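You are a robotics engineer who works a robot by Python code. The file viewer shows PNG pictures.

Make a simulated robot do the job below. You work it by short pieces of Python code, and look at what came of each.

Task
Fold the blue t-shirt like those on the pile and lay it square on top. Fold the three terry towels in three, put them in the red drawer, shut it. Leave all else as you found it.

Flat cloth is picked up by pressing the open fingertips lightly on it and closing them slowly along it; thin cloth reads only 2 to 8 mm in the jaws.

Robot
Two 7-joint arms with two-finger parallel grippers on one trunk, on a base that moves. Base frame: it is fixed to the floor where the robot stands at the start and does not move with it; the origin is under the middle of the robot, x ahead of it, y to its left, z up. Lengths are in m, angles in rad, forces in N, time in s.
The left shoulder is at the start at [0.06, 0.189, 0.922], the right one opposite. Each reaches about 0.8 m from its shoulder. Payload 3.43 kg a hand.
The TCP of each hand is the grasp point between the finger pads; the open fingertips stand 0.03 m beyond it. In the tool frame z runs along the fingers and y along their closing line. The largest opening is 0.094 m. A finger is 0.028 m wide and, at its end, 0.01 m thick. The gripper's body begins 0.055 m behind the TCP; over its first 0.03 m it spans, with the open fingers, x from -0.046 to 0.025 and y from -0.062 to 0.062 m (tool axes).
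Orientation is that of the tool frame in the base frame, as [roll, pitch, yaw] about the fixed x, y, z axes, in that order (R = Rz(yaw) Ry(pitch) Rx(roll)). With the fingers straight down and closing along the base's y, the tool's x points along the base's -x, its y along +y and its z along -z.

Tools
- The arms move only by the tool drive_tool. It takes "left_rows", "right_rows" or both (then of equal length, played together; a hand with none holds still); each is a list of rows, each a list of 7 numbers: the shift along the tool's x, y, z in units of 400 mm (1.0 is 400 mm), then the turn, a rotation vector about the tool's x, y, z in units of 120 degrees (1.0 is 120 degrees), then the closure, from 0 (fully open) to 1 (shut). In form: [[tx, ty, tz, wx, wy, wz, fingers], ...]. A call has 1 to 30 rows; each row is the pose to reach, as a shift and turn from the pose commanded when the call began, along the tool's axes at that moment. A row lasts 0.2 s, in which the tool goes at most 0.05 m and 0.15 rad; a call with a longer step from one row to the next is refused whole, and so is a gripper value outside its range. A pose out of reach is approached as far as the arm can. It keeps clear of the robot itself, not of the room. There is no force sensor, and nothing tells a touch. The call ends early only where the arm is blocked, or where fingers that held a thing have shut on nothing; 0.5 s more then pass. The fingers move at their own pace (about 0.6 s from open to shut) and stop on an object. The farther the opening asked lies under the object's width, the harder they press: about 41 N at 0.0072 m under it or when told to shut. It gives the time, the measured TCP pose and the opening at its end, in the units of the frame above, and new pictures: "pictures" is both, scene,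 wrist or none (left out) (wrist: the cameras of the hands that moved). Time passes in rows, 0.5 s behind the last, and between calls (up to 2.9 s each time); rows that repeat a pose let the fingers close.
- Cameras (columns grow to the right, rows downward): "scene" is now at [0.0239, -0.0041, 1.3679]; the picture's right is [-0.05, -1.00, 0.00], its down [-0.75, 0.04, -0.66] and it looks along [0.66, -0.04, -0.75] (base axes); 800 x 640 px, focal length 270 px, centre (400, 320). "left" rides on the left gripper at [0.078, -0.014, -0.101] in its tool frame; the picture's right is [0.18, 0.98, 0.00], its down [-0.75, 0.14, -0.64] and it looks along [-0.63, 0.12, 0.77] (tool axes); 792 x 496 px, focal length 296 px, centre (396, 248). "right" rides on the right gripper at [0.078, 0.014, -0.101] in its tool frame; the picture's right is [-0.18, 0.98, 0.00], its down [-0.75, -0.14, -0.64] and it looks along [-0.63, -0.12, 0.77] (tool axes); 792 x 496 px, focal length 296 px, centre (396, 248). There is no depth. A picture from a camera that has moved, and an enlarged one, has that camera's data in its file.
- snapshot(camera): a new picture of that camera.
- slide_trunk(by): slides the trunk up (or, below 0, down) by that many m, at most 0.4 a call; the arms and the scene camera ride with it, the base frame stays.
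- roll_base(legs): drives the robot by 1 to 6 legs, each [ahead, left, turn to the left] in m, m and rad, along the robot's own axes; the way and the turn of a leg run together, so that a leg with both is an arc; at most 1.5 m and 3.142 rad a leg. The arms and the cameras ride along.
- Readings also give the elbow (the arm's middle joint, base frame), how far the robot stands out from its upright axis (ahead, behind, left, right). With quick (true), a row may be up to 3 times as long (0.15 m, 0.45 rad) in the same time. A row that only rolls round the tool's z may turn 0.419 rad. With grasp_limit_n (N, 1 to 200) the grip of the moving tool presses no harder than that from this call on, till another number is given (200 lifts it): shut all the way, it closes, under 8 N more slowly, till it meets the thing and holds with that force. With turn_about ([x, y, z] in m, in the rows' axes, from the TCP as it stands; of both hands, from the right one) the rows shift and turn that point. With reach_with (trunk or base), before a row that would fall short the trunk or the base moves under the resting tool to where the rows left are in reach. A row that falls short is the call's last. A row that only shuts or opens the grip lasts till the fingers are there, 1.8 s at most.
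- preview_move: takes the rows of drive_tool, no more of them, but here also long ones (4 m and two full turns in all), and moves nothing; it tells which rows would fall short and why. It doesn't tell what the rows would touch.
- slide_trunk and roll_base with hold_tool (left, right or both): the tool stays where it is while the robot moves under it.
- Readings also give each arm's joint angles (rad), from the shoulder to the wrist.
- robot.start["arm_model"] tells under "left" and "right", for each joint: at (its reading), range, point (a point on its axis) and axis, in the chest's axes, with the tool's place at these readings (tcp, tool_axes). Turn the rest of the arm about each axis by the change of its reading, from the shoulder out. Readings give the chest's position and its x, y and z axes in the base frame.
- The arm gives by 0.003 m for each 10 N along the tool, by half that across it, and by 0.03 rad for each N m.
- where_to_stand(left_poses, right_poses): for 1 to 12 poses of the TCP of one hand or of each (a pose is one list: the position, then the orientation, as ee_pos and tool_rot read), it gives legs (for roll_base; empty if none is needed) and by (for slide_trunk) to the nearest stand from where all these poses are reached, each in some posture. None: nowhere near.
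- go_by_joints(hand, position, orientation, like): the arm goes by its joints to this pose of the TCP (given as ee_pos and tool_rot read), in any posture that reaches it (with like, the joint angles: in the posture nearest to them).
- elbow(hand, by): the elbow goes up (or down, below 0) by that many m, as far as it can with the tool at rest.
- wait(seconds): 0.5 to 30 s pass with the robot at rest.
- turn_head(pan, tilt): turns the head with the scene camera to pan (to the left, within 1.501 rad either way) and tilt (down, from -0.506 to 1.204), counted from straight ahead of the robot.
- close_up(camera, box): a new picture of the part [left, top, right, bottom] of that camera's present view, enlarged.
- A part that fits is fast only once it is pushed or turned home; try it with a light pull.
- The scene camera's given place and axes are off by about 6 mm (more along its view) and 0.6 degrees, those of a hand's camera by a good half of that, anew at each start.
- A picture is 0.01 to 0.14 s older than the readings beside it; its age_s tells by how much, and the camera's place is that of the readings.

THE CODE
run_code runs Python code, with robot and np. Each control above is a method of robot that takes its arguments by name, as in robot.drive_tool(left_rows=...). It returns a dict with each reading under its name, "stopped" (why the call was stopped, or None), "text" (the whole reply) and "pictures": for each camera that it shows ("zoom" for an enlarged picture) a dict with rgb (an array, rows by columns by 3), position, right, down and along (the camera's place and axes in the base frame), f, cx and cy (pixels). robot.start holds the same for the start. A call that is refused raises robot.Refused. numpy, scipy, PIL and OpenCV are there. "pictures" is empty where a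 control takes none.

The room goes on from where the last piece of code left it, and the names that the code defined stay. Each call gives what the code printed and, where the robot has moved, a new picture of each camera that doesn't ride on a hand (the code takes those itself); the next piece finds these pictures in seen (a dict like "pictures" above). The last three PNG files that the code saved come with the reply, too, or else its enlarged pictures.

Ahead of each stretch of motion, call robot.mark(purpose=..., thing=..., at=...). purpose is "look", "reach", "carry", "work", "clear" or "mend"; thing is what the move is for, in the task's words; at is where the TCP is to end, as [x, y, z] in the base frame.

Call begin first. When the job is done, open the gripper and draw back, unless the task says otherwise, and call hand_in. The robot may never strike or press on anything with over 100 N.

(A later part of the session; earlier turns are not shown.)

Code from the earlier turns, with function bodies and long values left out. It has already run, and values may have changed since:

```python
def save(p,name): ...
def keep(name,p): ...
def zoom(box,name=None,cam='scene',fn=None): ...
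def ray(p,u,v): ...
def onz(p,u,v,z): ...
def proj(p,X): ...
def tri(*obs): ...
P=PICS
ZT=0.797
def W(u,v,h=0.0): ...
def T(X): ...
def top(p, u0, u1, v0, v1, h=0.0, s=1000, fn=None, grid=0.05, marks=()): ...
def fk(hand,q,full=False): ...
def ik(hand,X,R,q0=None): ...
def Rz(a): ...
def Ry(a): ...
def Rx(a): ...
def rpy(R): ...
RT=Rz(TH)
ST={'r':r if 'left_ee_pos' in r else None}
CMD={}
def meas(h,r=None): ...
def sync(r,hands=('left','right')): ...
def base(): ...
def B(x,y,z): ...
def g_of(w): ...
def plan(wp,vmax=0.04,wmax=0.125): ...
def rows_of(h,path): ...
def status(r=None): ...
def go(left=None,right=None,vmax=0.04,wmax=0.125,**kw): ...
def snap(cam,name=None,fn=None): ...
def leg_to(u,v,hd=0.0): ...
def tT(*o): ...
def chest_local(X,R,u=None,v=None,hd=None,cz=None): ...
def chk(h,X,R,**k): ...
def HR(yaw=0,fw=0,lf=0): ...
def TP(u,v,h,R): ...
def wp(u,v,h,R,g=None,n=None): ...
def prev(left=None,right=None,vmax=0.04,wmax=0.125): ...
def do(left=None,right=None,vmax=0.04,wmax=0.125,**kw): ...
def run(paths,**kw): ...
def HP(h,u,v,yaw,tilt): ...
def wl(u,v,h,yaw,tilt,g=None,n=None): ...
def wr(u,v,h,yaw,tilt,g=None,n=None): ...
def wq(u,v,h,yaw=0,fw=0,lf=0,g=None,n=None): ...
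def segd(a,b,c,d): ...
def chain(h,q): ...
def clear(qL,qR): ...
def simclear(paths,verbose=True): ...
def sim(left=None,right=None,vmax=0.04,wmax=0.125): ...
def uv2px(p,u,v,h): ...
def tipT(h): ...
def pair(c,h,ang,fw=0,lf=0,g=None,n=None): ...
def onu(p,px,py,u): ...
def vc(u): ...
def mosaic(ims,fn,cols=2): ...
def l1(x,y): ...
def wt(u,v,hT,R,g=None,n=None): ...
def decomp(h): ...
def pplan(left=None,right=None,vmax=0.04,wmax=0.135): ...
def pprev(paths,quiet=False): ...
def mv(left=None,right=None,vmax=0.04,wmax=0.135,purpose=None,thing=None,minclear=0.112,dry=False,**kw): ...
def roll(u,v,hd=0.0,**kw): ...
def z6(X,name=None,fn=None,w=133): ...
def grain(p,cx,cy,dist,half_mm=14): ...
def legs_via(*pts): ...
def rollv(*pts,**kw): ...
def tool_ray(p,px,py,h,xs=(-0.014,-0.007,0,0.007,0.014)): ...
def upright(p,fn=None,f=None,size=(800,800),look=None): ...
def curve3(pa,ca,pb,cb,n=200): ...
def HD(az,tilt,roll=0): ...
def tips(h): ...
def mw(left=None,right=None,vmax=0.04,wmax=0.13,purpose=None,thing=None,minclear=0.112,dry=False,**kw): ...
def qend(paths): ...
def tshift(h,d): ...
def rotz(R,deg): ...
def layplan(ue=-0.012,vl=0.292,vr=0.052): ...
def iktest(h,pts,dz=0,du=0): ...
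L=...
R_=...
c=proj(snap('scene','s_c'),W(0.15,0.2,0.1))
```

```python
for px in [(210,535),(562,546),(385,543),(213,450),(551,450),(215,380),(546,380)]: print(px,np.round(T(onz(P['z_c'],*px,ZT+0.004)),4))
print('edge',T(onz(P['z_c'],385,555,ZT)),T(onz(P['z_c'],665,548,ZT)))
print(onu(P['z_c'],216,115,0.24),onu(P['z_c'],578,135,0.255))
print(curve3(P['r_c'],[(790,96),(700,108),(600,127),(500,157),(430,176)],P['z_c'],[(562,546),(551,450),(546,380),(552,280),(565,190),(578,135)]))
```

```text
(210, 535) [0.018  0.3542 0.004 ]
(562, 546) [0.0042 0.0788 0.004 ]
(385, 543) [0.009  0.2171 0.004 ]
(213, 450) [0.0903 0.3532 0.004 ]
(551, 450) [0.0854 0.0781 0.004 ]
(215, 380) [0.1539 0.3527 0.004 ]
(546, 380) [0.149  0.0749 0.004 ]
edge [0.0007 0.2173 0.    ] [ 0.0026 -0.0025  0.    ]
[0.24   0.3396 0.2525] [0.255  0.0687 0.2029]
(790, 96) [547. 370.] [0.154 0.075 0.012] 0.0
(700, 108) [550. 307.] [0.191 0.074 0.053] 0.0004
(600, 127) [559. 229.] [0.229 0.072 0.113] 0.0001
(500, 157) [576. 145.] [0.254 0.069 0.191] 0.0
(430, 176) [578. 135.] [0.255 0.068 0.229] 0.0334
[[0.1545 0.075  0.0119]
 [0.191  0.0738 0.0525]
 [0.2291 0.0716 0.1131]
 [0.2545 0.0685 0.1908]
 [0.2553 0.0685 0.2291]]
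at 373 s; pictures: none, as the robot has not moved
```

```python
robot.mark(purpose='work',thing='orange terry towel',at=[float(x) for x in CMD['left'][0]-[0,0,0.15]])
old={h:CMD[h] for h in CMD}; z0=ST['r']['chest position'][2]
r=robot.slide_trunk(by=-0.15); sync(r); status()
L=[((0.238,0.308,0.072),HD(-56,48,-180),0,2),((0.222,0.312,0.036),HD(-57,43,-182),0,3)]
R_=[((0.222,0.070,0.066),HD(-3,53,93),0,2),((0.191,0.074,0.026),HD(-3,57,93),0,3)]
pa=mw(left=L,right=R_,dry=True); qend(pa)
c=proj(snap('scene','s_d'),W(0.15,0.2,0.05)); pz=zoom([c[0]-90,c[1]-72,c[0]+90,c[1]+72],'z_d',fn='z_d.png')
```

```text
left T [0.2385 0.3202 0.1424] err [0. 0. 0.] rot err 0.000 w 0.0068 q [-0.014, 1.056, 0.522, 1.068, -1.316, -0.754, -2.522]
right T [0.2345 0.0642 0.1431] err [0. 0. 0.] rot err 0.000 w 0.003 q [0.044, 0.78, 0.785, 1.21, -0.019, -0.508, -1.607]
t 375.5 base T [-0.3787  0.2835] hd -0.018 chest z 1.2345 stop None
rows 5 clearance 0.256
left [-0.04  1.23  0.47  0.99 -1.49 -0.59 -2.49]
right [ 0.01  1.06  0.92  1.13  0.02 -0.95 -1.62]
at 376 s; pictures: scene, z_d.png
```

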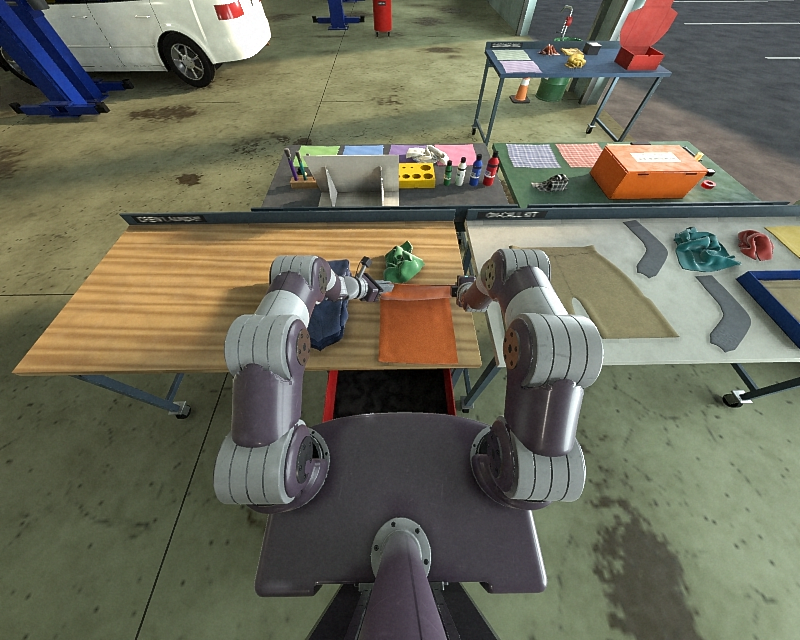

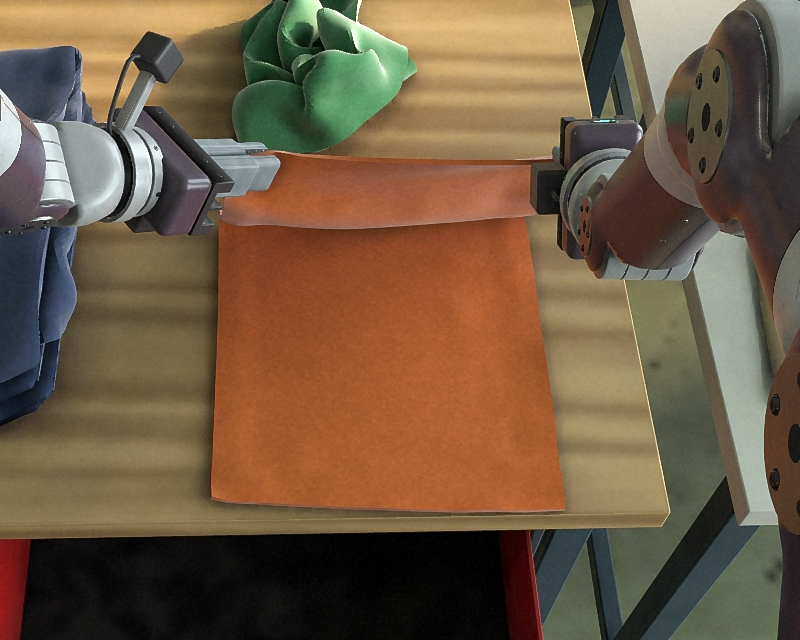

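```python
r=mw(left=L,right=R_,purpose='work',thing='orange terry towel')
c=proj(snap('scene','s_e'),W(0.17,0.2,0.02)); pz=zoom([c[0]-80,c[1]-64,c[0]+80,c[1]+64],'z_e',fn='z_e.png')
top(pz,-0.03,0.42,0.0,0.45,h=0.012,s=1600,fn='t.png')
pr=snap('right','r_e','r_e.png')
```

```text
rows 5 clearance 0.256
left T [0.211  0.3284 0.0573] err [-0.  -0.8 -0.6] rot err 0.001 w 0.0068 q [-0.045, 1.22, 0.48, 0.995, -1.475, -0.581, -2.498]
right T [0.1651 0.0749 0.0417] err [-0.9 -0.2 -0.6] rot err 0.007 w 0.003 q [0.024, 1.037, 0.949, 1.11, 0.007, -0.953, -1.628]
t 377.4 base T [-0.3787  0.2835] hd -0.018 chest z 1.2346 stop None
at 377 s; pictures: scene, z_e.png, t.png, r_e.png
```

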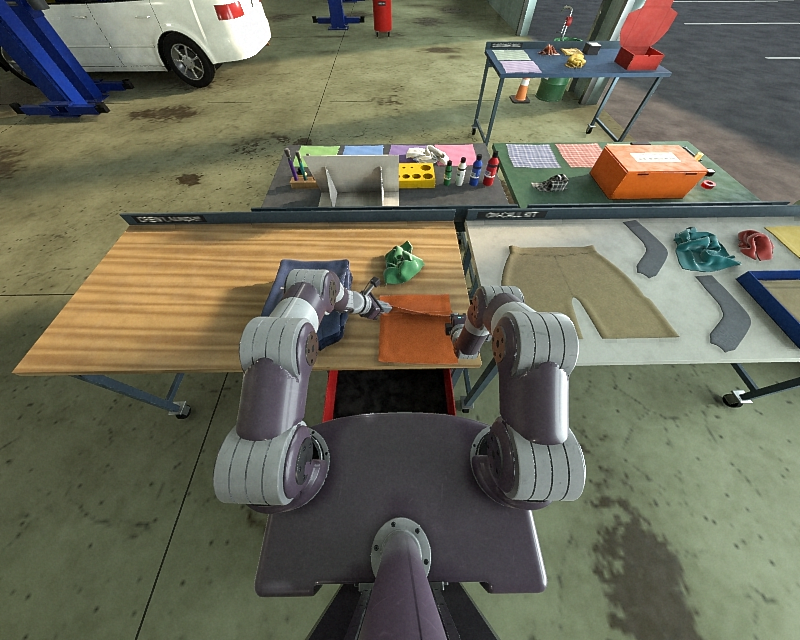

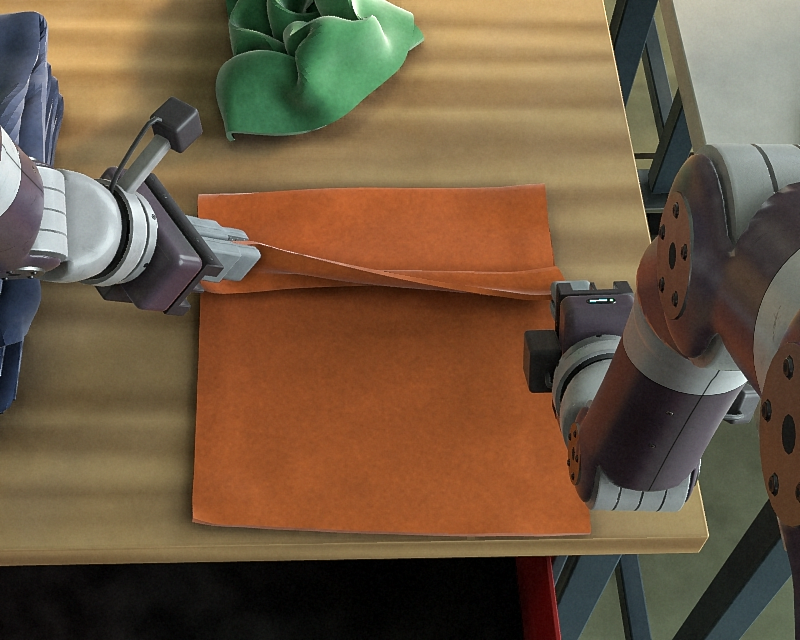

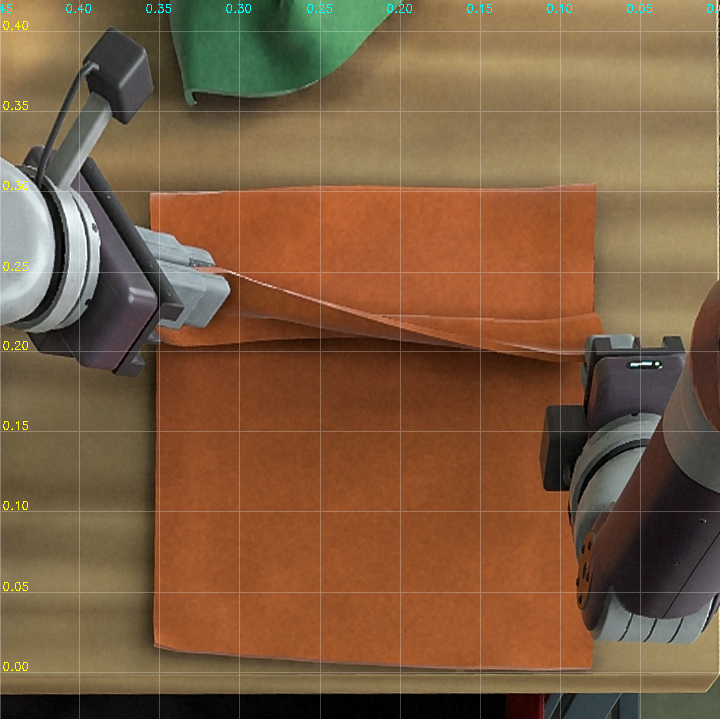

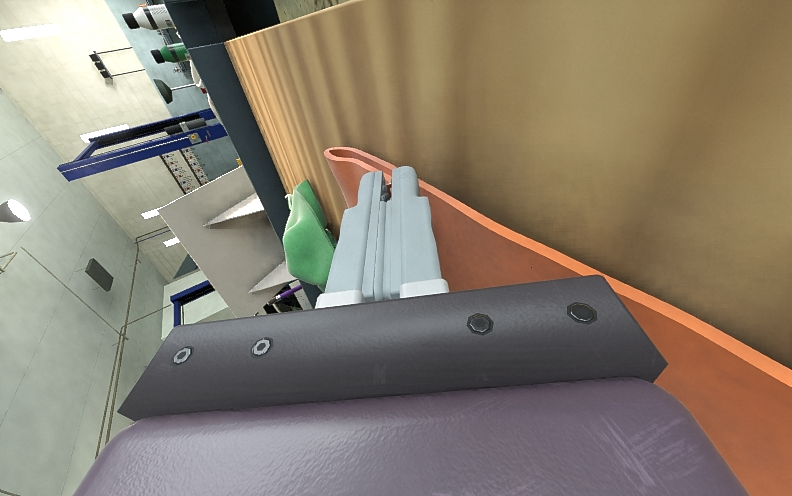

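```python
L=[((0.186,0.313,0.032),HD(-62,42,-188),0,3)]
R_=[((0.166,0.076,0.024),HD(-3,57,93),0,3)]
r=mw(left=L,right=R_,purpose='work',thing='orange terry towel')
c=proj(snap('scene','s_f'),W(0.17,0.2,0.02)); pz=zoom([c[0]-80,c[1]-64,c[0]+80,c[1]+64],'z_f',fn='z_f.png')
top(pz,-0.03,0.42,0.0,0.45,h=0.012,s=1600,fn='t.png')
pl=snap('left','l_f','l_f.png')
```

```text
rows 3 clearance 0.256
left T [0.1762 0.3304 0.0536] err [-0.5 -0.2 -0.7] rot err 0.002 w 0.0068 q [-0.033, 1.138, 0.586, 1.042, -1.48, -0.614, -2.71]
right T [0.1409 0.0768 0.0394] err [-0.1 -0.5 -0.9] rot err 0.007 w 0.003 q [0.019, 1.009, 1.004, 1.155, 0.012, -1.023, -1.628]
t 378.6 base T [-0.3787  0.2835] hd -0.018 chest z 1.2346 stop None
at 379 s; pictures: scene, z_f.png, t.png, l_f.png
```

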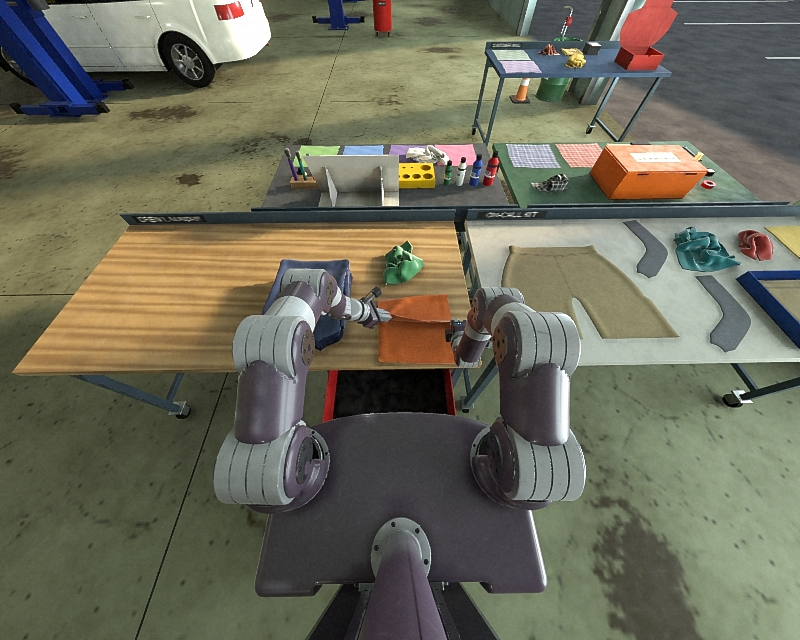

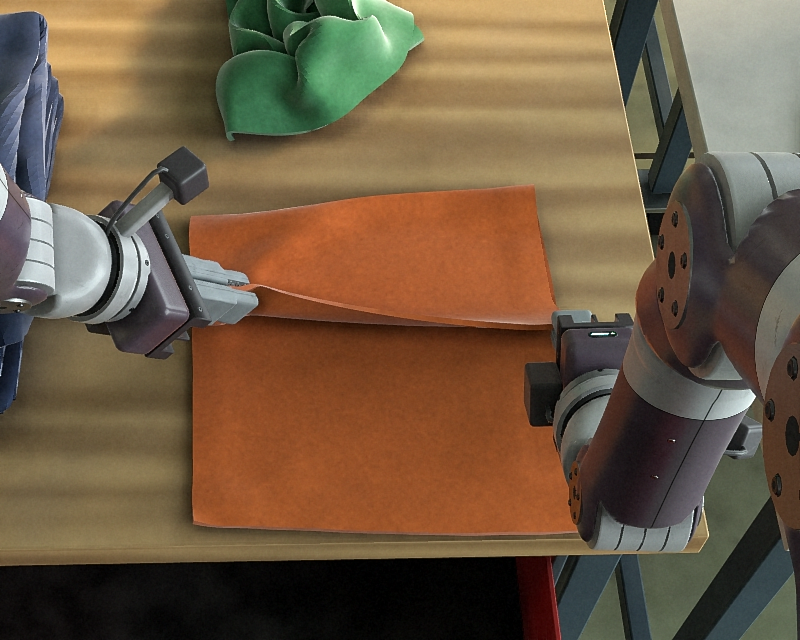

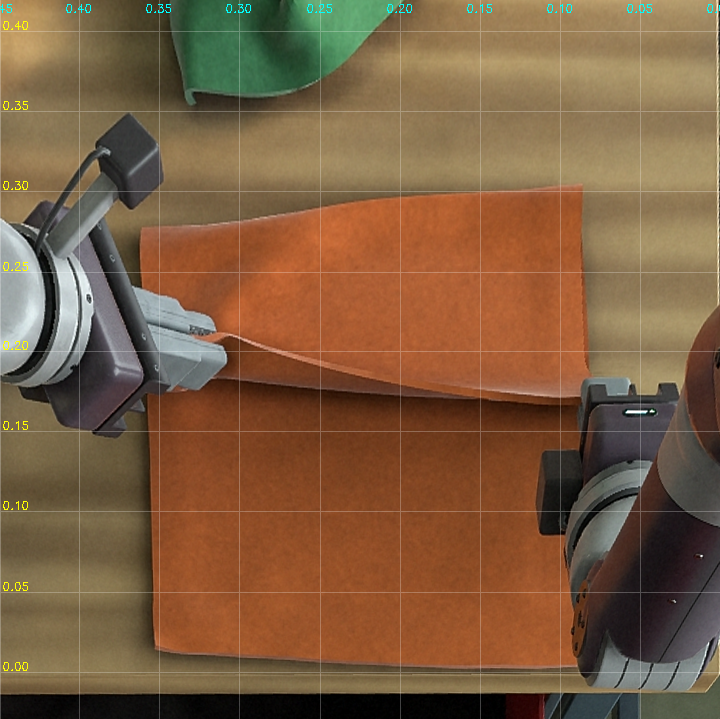

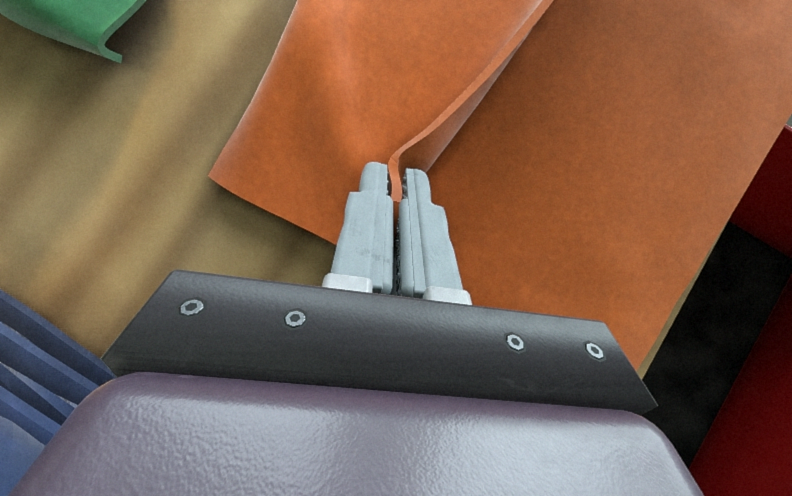

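```python
L=[((0.214,0.311,0.028),HD(-62,42,-188),0,2),((0.206,0.313,0.028),None,0.026,2),((0.168,0.322,0.045),HD(-58,40,-182),0.034,2),((0.12,0.335,0.10),HD(-45,34,-150),0.045)]
R_=[((0.166,0.076,0.022),None,0,2),((0.164,0.076,0.028),None,0.02,2),((0.138,0.078,0.048),HD(-3,54,93),0.034,2),((0.10,0.088,0.10),HD(-1,40,91),0.045)]
r=mw(left=L,right=R_,purpose='clear',thing='orange terry towel')
c=proj(snap('scene','s_g'),W(0.17,0.2,0.02)); pz=zoom([c[0]-80,c[1]-64,c[0]+80,c[1]+64],'z_g',fn='z_g.png')
top(pz,-0.03,0.42,0.0,0.45,h=0.008,s=1600,fn='t.png')
pr=snap('right','r_g','r_g.png')
```

```text
rows 12 clearance 0.258
left T [0.109  0.3461 0.1247] err [ 0.6 -1.  -0.2] rot err 0.005 w 0.0448 q [-0.117, 0.634, 0.801, 1.497, -0.904, -0.447, -2.32]
right T [0.0802 0.0874 0.1221] err [-0.7 -0.8 -0.9] rot err 0.005 w 0.0445 q [0.007, 0.508, 1.009, 1.634, -0.01, -0.71, -1.59]
t 382.1 base T [-0.3787  0.2835] hd -0.018 chest z 1.2347 stop None
at 382 s; pictures: scene, z_g.png, t.png, r_g.png
```

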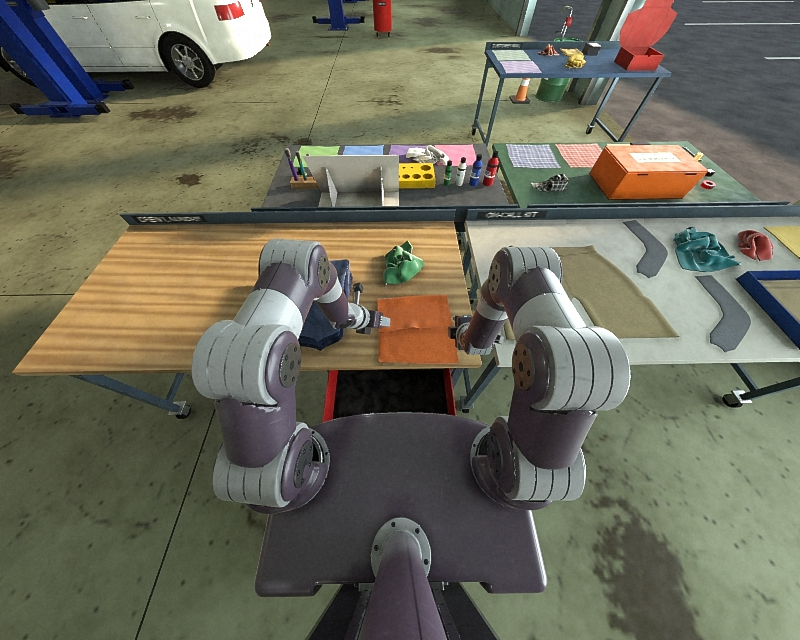

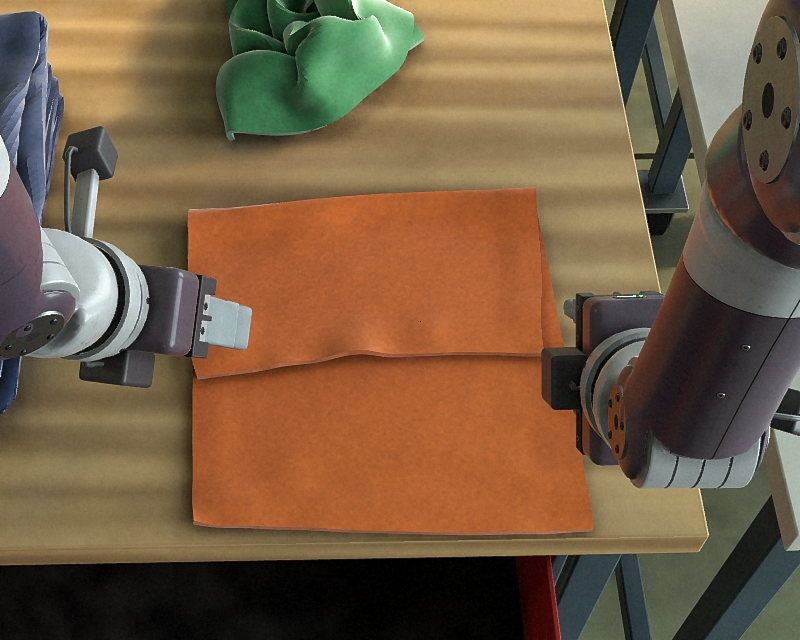

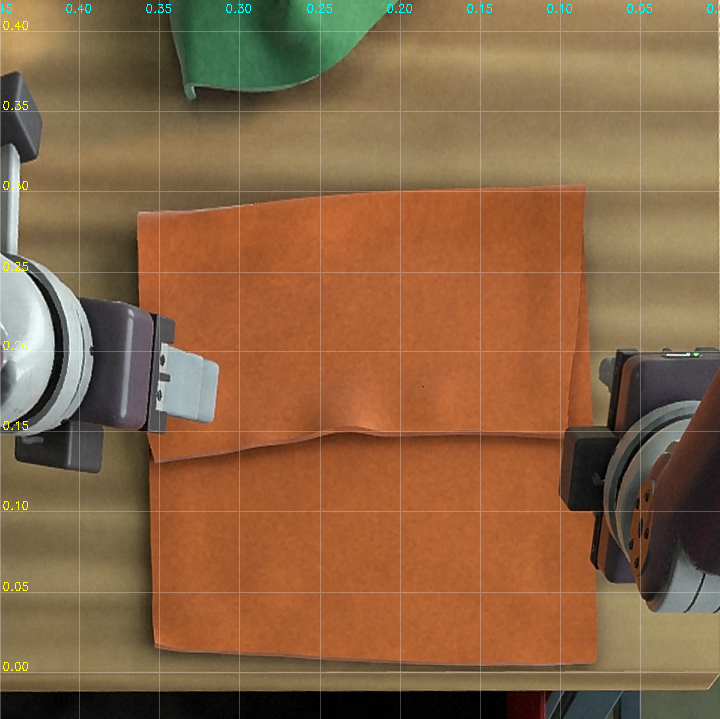

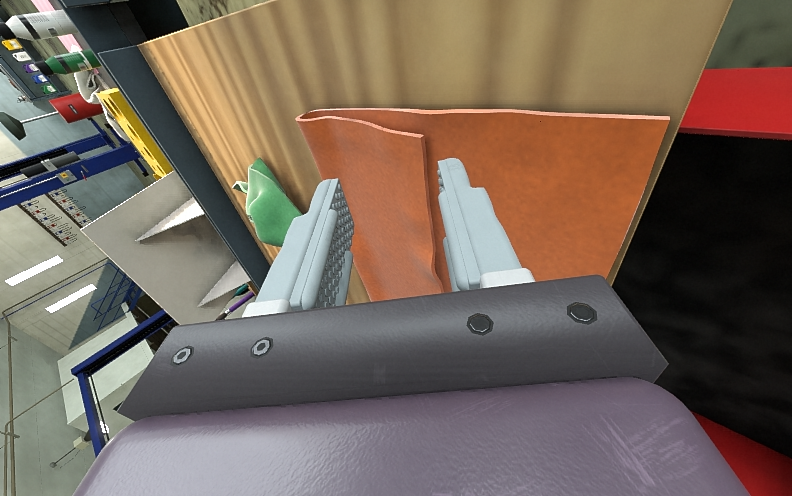

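```python
def upper(uc,v,hc,R,w):
    "tips centre such that the far/upper finger's inner tip edge is at (uc,v,hc)"
    y=RT.T@R[:,1]; z=RT.T@R[:,2]; y=y if y[0]>0 else -y
    return np.array([uc,v,hc])-y*w/2-0.0045*z
RLc=HD(-4,25,-86); RRc=HD(0,25,90)
L=[(upper(0.044,0.336,0.03,RLc,0.052),RLc,0.052)]; R_=[(upper(0.033,0.095,0.03,RRc,0.044),RRc,0.044)]
pa=mw(left=L+[(upper(0.003,0.336,0.002,RLc,0.052),RLc,0.052)],right=R_+[(upper(0.003,0.095,0.002,RRc,0.044),RRc,0.044)],dry=True); qend(pa)
if pprev(pa):
    r=mw(left=L,right=R_,purpose='reach',thing='orange terry towel')
    pl=snap('left','l_h','l_h.png'); pr=snap('right','r_h','r_h.png')
    c=proj(snap('scene','s_h'),W(0.12,0.2,0.02)); pz=zoom([c[0]-80,c[1]-64,c[0]+80,c[1]+64],'z_h',fn='z_h.png')
```

```text
rows 16 clearance 0.228
left [-0.56  0.77  1.05  1.53  0.36 -0.63 -1.33]
right [-0.02  0.74  1.12  1.58  0.   -0.73 -1.57]
rows 14 clearance 0.241
left T [0.006  0.3354 0.0498] err [-0.2 -1.5 -0.5] rot err 0.006 w 0.0509 q [-0.496, 0.682, 0.995, 1.534, 0.391, -0.501, -1.435]
right T [-0.0017  0.0943  0.051 ] err [-0.3 -0.6 -1. ] rot err 0.008 w 0.0445 q [-0.014, 0.644, 1.049, 1.628, 0.009, -0.616, -1.585]
t 385.5 base T [-0.3787  0.2835] hd -0.018 chest z 1.2334 stop None
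at 386 s; pictures: scene, l_h.png, r_h.png, z_h.png
```

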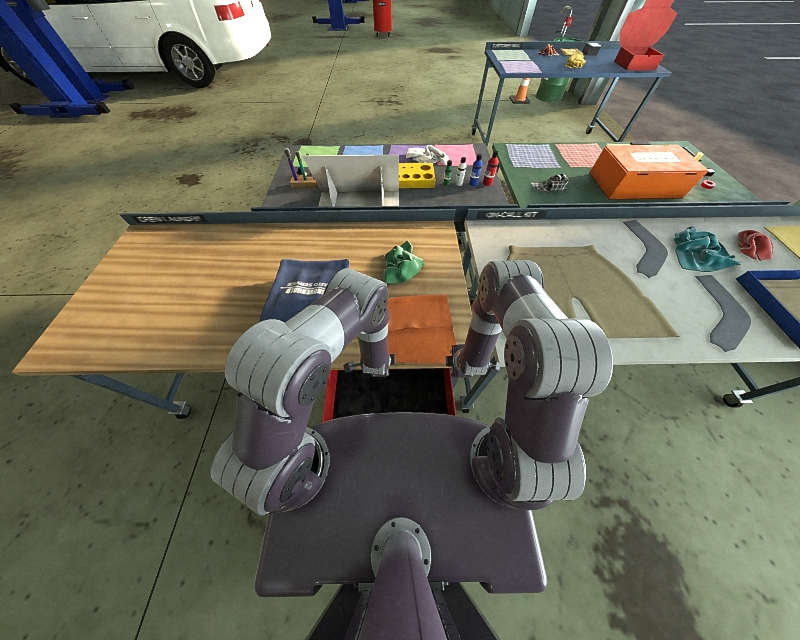

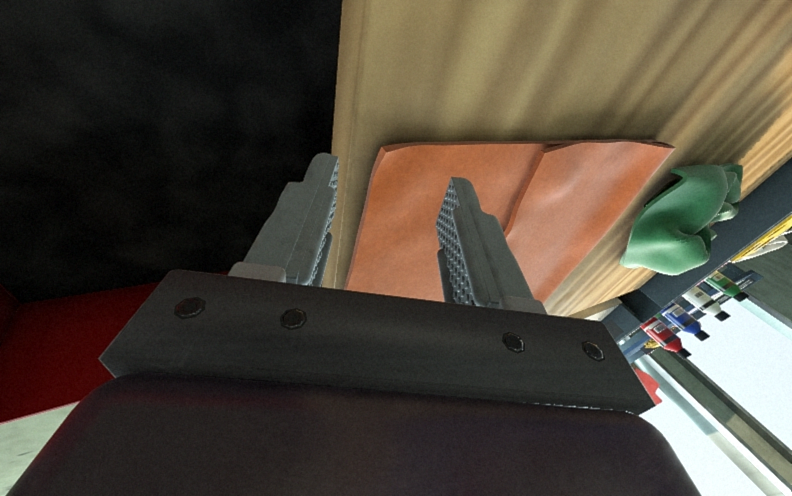

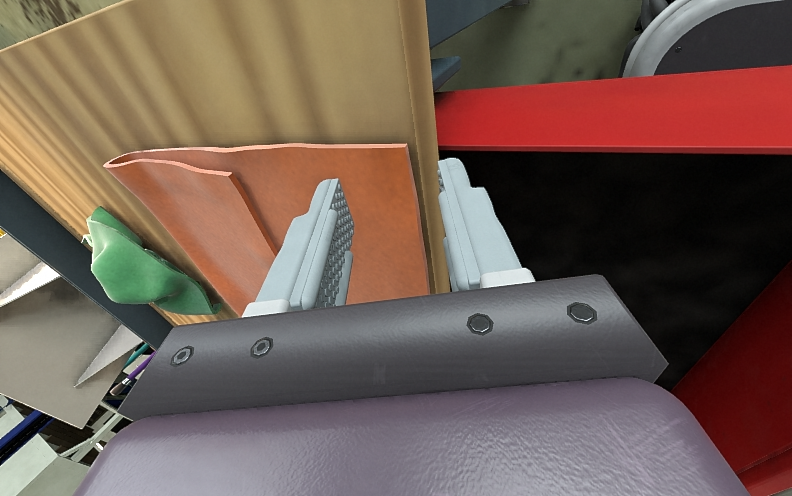

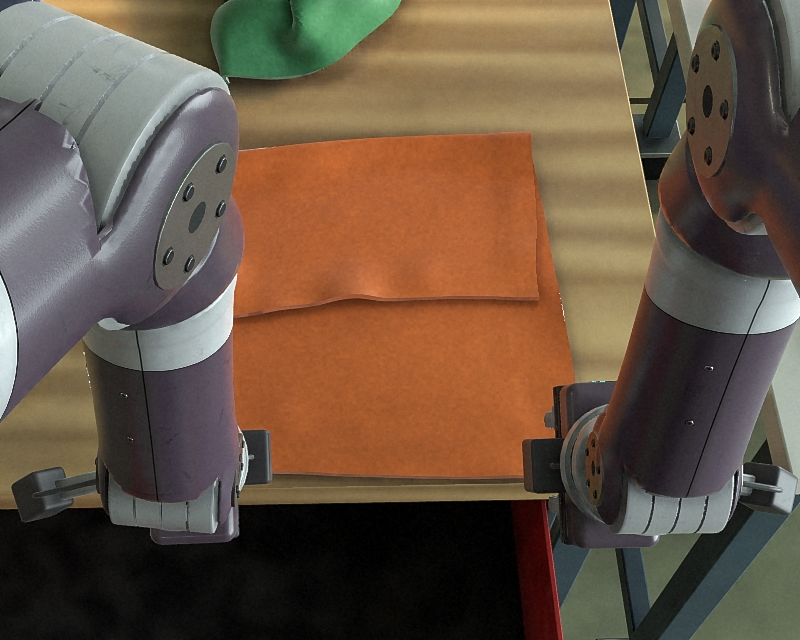

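```python
zl=zoom([340,90,560,230],'lz_h',cam='left',fn='lz_h.png')
zl2=zoom([500,100,700,226],'lz_h2',cam='left',fn='lz_h2.png')
for px in [(381,147),(347,290),(545,147),(674,147),(362,50),(340,280)]: print('L',px,np.round(T(onz(P['l_h'],*px,ZT+0.003)),4))
for px in [(406,145),(430,290),(232,173),(104,165),(403,30),(433,280)]: print('R',px,np.round(T(onz(P['r_h'],*px,ZT+0.003)),4))
print(tT((P['r_h'],406,145),(P['r_g'],668,118)))
```

```text
L (381, 147) [0.0149 0.3542 0.003 ]
L (347, 290) [0.0072 0.2445 0.003 ]
L (545, 147) [0.137  0.3545 0.003 ]
L (674, 147) [0.3161 0.3549 0.003 ]
L (362, 50) [-0.0004  0.3942  0.003 ]
L (340, 280) [0.001  0.2573 0.003 ]
R (406, 145) [0.0112 0.0721 0.003 ]
R (430, 290) [0.0109 0.1823 0.003 ]
R (232, 173) [0.1643 0.0935 0.003 ]
R (104, 165) [0.3752 0.0922 0.003 ]
R (403, 30) [0.0043 0.025  0.003 ]
R (433, 280) [0.0073 0.1706 0.003 ]
(array([0.0086, 0.0704, 0.0081]), [0.0004, 0.0004])
at 386 s; pictures: lz_h.png, lz_h2.png
```

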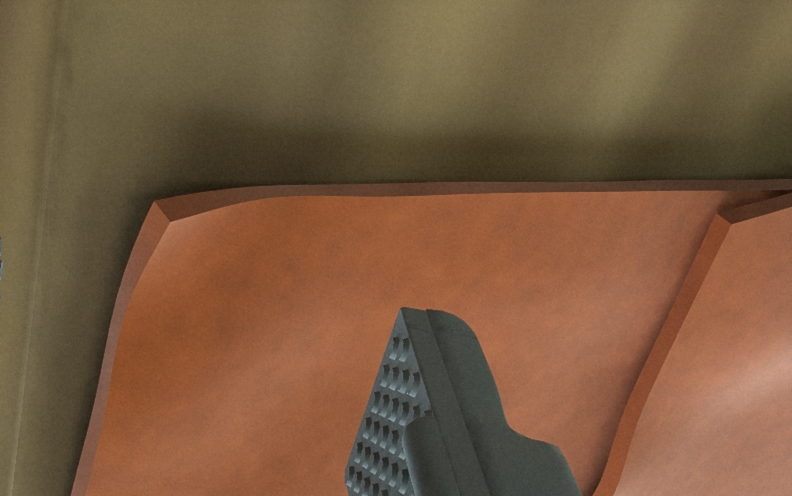

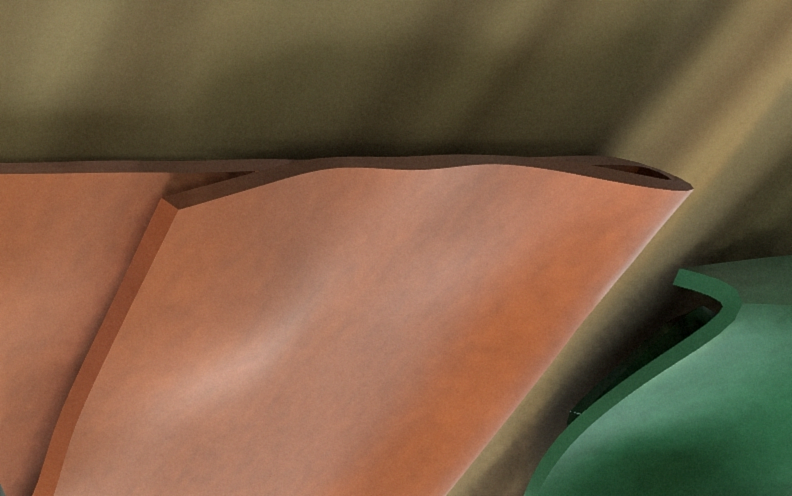

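```python
L=[(upper(0.042,0.337,0.002,RLc,0.052),RLc,0.052,2),(upper(0.004,0.337,0.002,RLc,0.04),RLc,0.04,4)]
R_=[(upper(0.035,0.090,0.002,RRc,0.044),RRc,0.044,2),(upper(0.005,0.090,0.002,RRc,0.036),RRc,0.036,4)]
r=mw(left=L,right=R_,purpose='reach',thing='orange terry towel')
pl=snap('left','l_i','l_i.png'); pr=snap('right','r_i','r_i.png')
```

```text
rows 6 clearance 0.238
left T [-0.0279  0.3362  0.0245] err [ 0.3 -1.9 -0.3] rot err 0.005 w 0.0403 q [-0.564, 0.744, 1.061, 1.515, 0.384, -0.6, -1.349]
right T [-0.0252  0.0891  0.0249] err [ 0.5 -1.1 -0.8] rot err 0.005 w 0.0376 q [0.012, 0.728, 1.105, 1.583, -0.012, -0.712, -1.592]
t 387.8 base T [-0.3788  0.2834] hd -0.018 chest z 1.2335 stop None
at 388 s; pictures: scene, l_i.png, r_i.png
```

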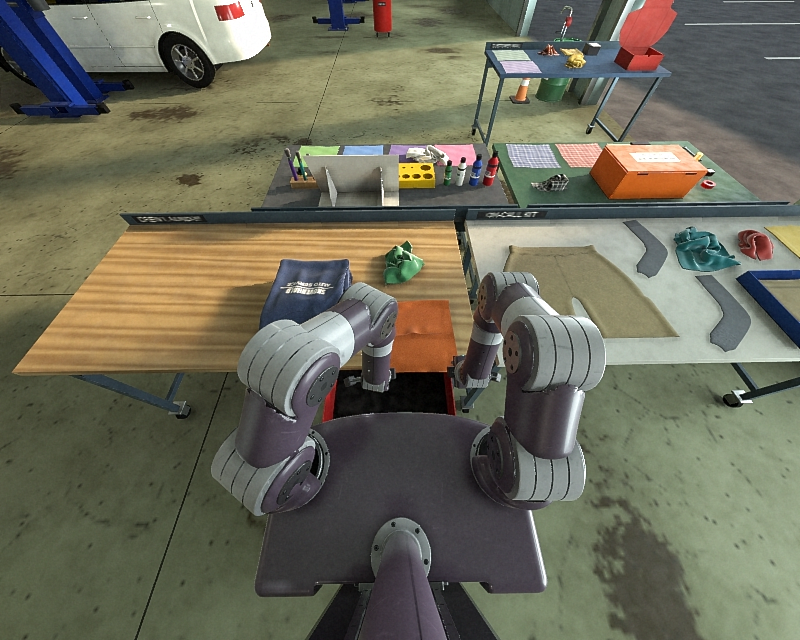

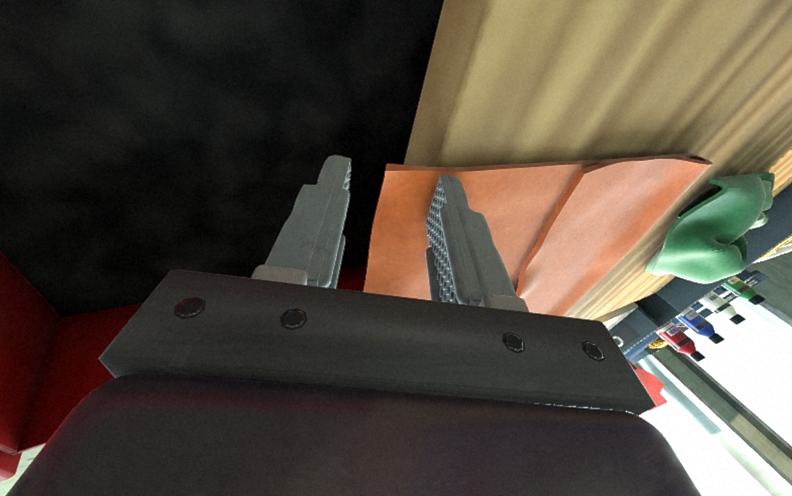

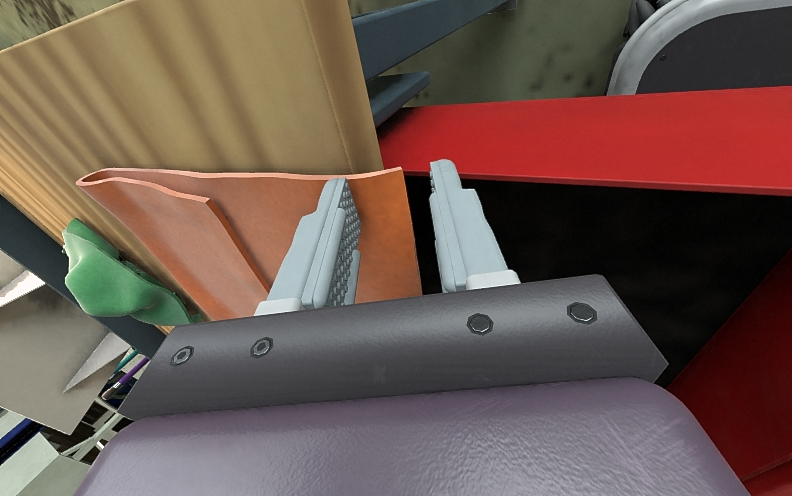

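```python
RLd=HD(-4,32,-86); RRd=HD(0,32,90)
L=[(upper(0.003,0.337,0.003,RLd,0.030),RLd,0.030,1),(upper(0.002,0.337,0.004,RLd,0.004),RLd,0.003,3),(None,None,0,1)]
R_=[(upper(0.004,0.089,0.003,RRd,0.028),RRd,0.028,1),(upper(0.003,0.089,0.004,RRd,0.004),RRd,0.003,3),(None,None,0,1)]
r=mw(left=L,right=R_,purpose='reach',thing='orange terry towel')
zl=zoom([290,100,510,240],'lz_j',cam='left'); zr=zoom([290,100,510,240],'rz_j',cam='right'); mosaic([zl,zr],'m.png')
c=proj(snap('scene','s_j'),W(0.12,0.2,0.02)); pz=zoom([c[0]-80,c[1]-64,c[0]+80,c[1]+64],'z_j',fn='z_j.png'); top(pz,-0.05,0.40,0.0,0.45,h=0.008,s=1600,fn='t.png')
```

```text
rows 5 clearance 0.235
left T [-0.0174  0.3366  0.0323] err [ 0.1 -1.7  0.1] rot err 0.004 w 0.0 q [-0.581, 0.742, 1.094, 1.508, 0.412, -0.737, -1.351]
right T [-0.0161  0.0877  0.0313] err [ 0.5 -1.5 -0.9] rot err 0.006 w 0.0019 q [0.024, 0.726, 1.15, 1.569, -0.026, -0.862, -1.593]
t 389.4 base T [-0.3787  0.2835] hd -0.018 chest z 1.2334 stop None
at 389 s; pictures: scene, m.png, z_j.png, t.png
```

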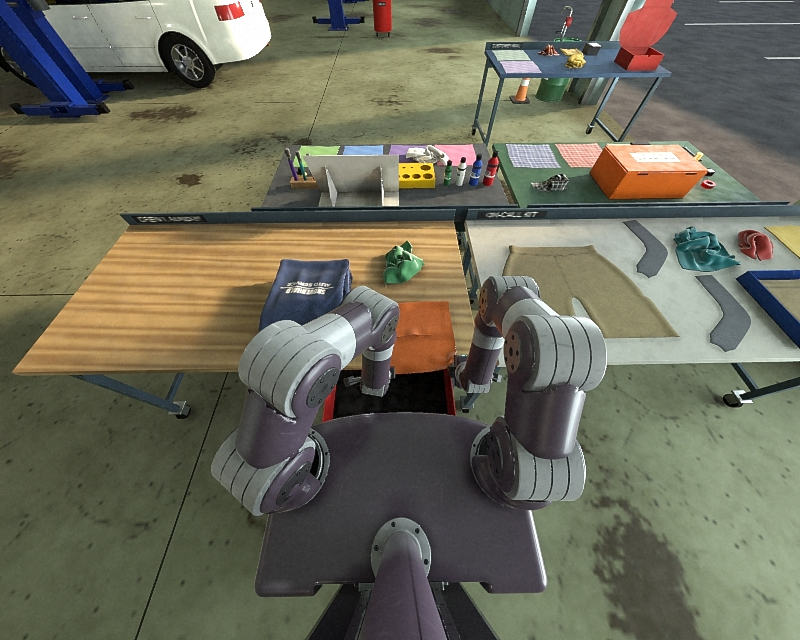

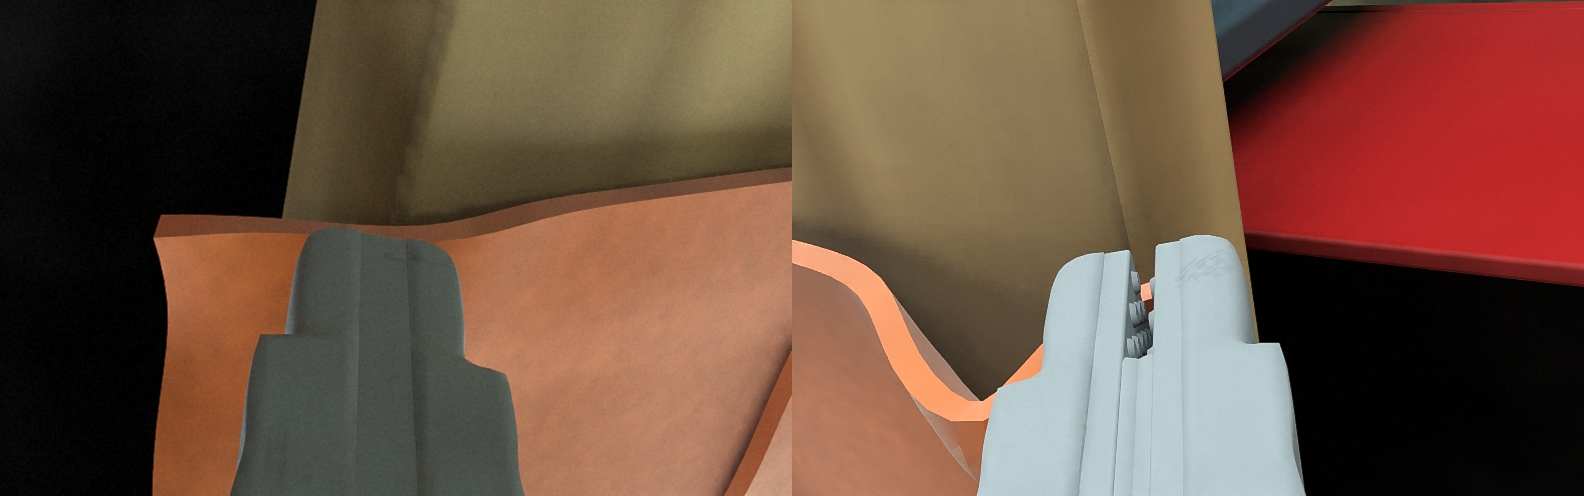

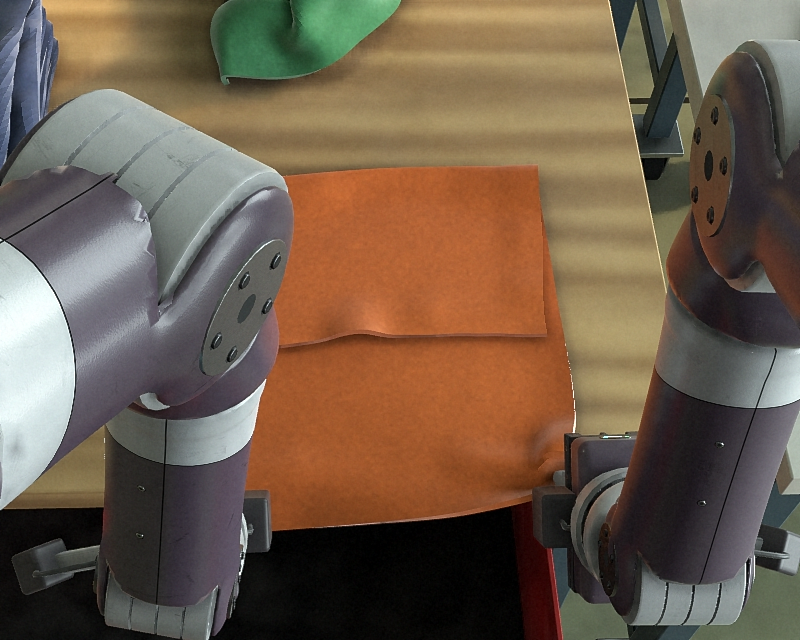

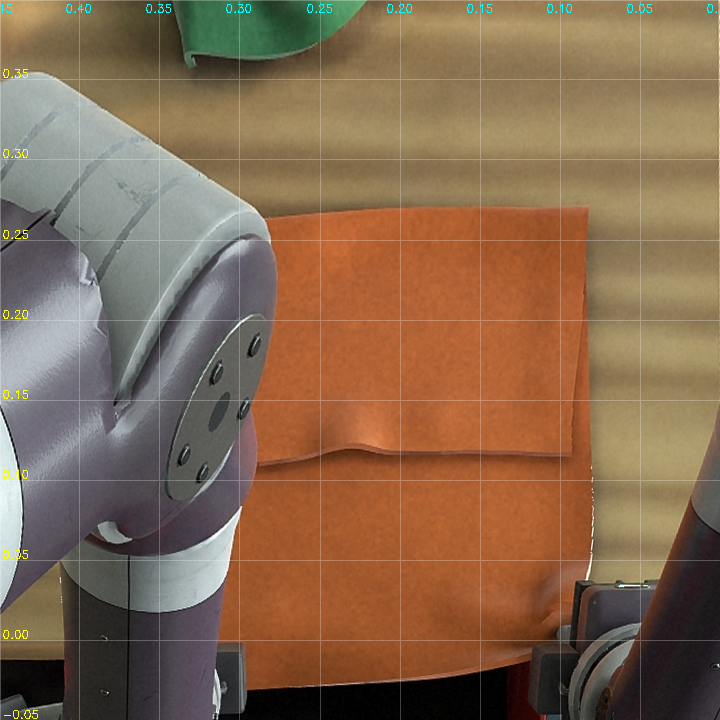

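```python
RLe=HD(-10,58,-88)
L=[(upper(0.002,0.337,0.005,RLd,0.04),RLd,0.04,2),(upper(0.002,0.337,0.005,RLe,0.048),RLe,0.048,4)]
pa=mw(left=L,dry=True); qend(pa)
r=mw(left=L,purpose='mend',thing='orange terry towel')
zl=zoom([260,80,540,260],'lz_k',cam='left',fn='lz_k.png')
```

```text
rows 6 clearance 0.236
left [-0.73  1.09  1.29  1.2   0.48 -1.39 -1.3 ]
rows 6 clearance 0.236
left T [-0.039   0.3424  0.0025] err [ 0.2 -1.2 -0.4] rot err 0.007 w 0.049 q [-0.747, 1.098, 1.272, 1.201, 0.503, -1.388, -1.293]
right T [-0.016   0.0877  0.0312] err [ 0.6 -1.5 -1. ] rot err 0.006 w 0.0019 q [0.024, 0.728, 1.15, 1.567, -0.026, -0.862, -1.593]
t 391.2 base T [-0.3787  0.2835] hd -0.018 chest z 1.2335 stop None
at 391 s; pictures: scene, lz_k.png
```

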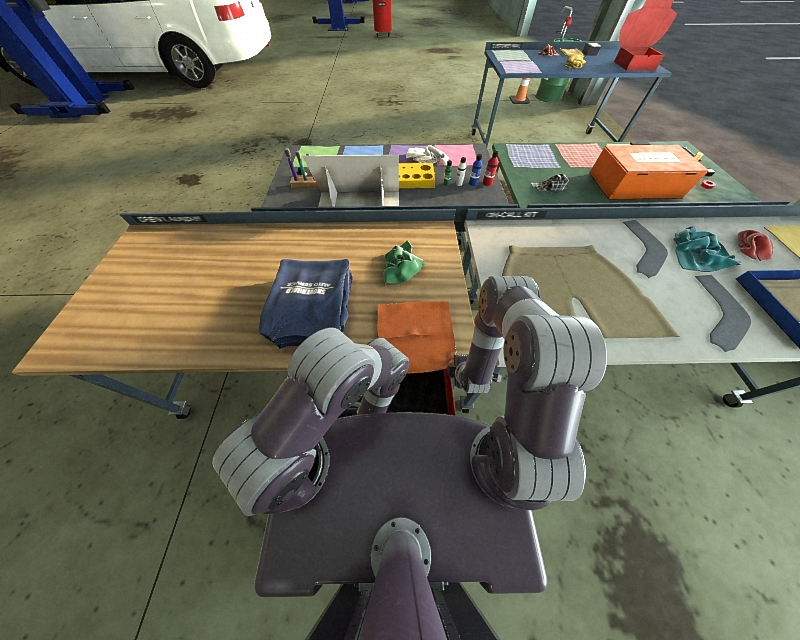

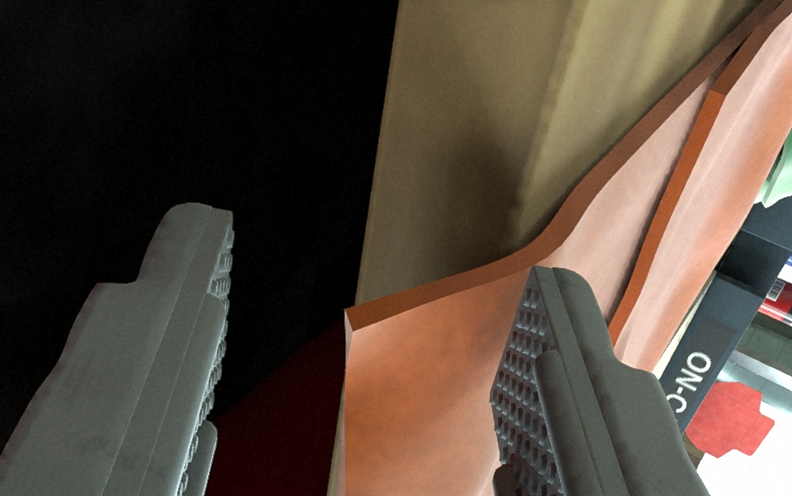

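```python
L=[(upper(0.001,0.337,0.006,RLe,0.005),RLe,0.004,4),(None,None,0,1)]
r=mw(left=L,purpose='mend',thing='orange terry towel')
zl=zoom([260,80,540,260],'lz_l',cam='left',fn='lz_l.png')
c=proj(snap('scene','s_l'),W(0.12,0.2,0.02)); pz=zoom([c[0]-80,c[1]-64,c[0]+80,c[1]+64],'z_l'); top(pz,-0.05,0.40,0.0,0.45,h=0.008,s=1600,fn='t.png')
print(tips('left'),tips('right'))
```

```text
rows 5 clearance 0.242
left T [-0.0285  0.3402  0.0221] err [ 0.2 -2.1 -0.1] rot err 0.005 w 0.0027 q [-0.707, 0.998, 1.276, 1.278, 0.468, -1.37, -1.316]
right T [-0.0162  0.0876  0.0312] err [ 0.4 -1.5 -1. ] rot err 0.006 w 0.0019 q [0.024, 0.728, 1.15, 1.569, -0.026, -0.862, -1.593]
t 392.5 base T [-0.3787  0.2835] hd -0.018 chest z 1.2334 stop None
[-0.0041  0.3378  0.0063] [-0.0011  0.089   0.0068]
at 393 s; pictures: scene, lz_l.png, t.png
```

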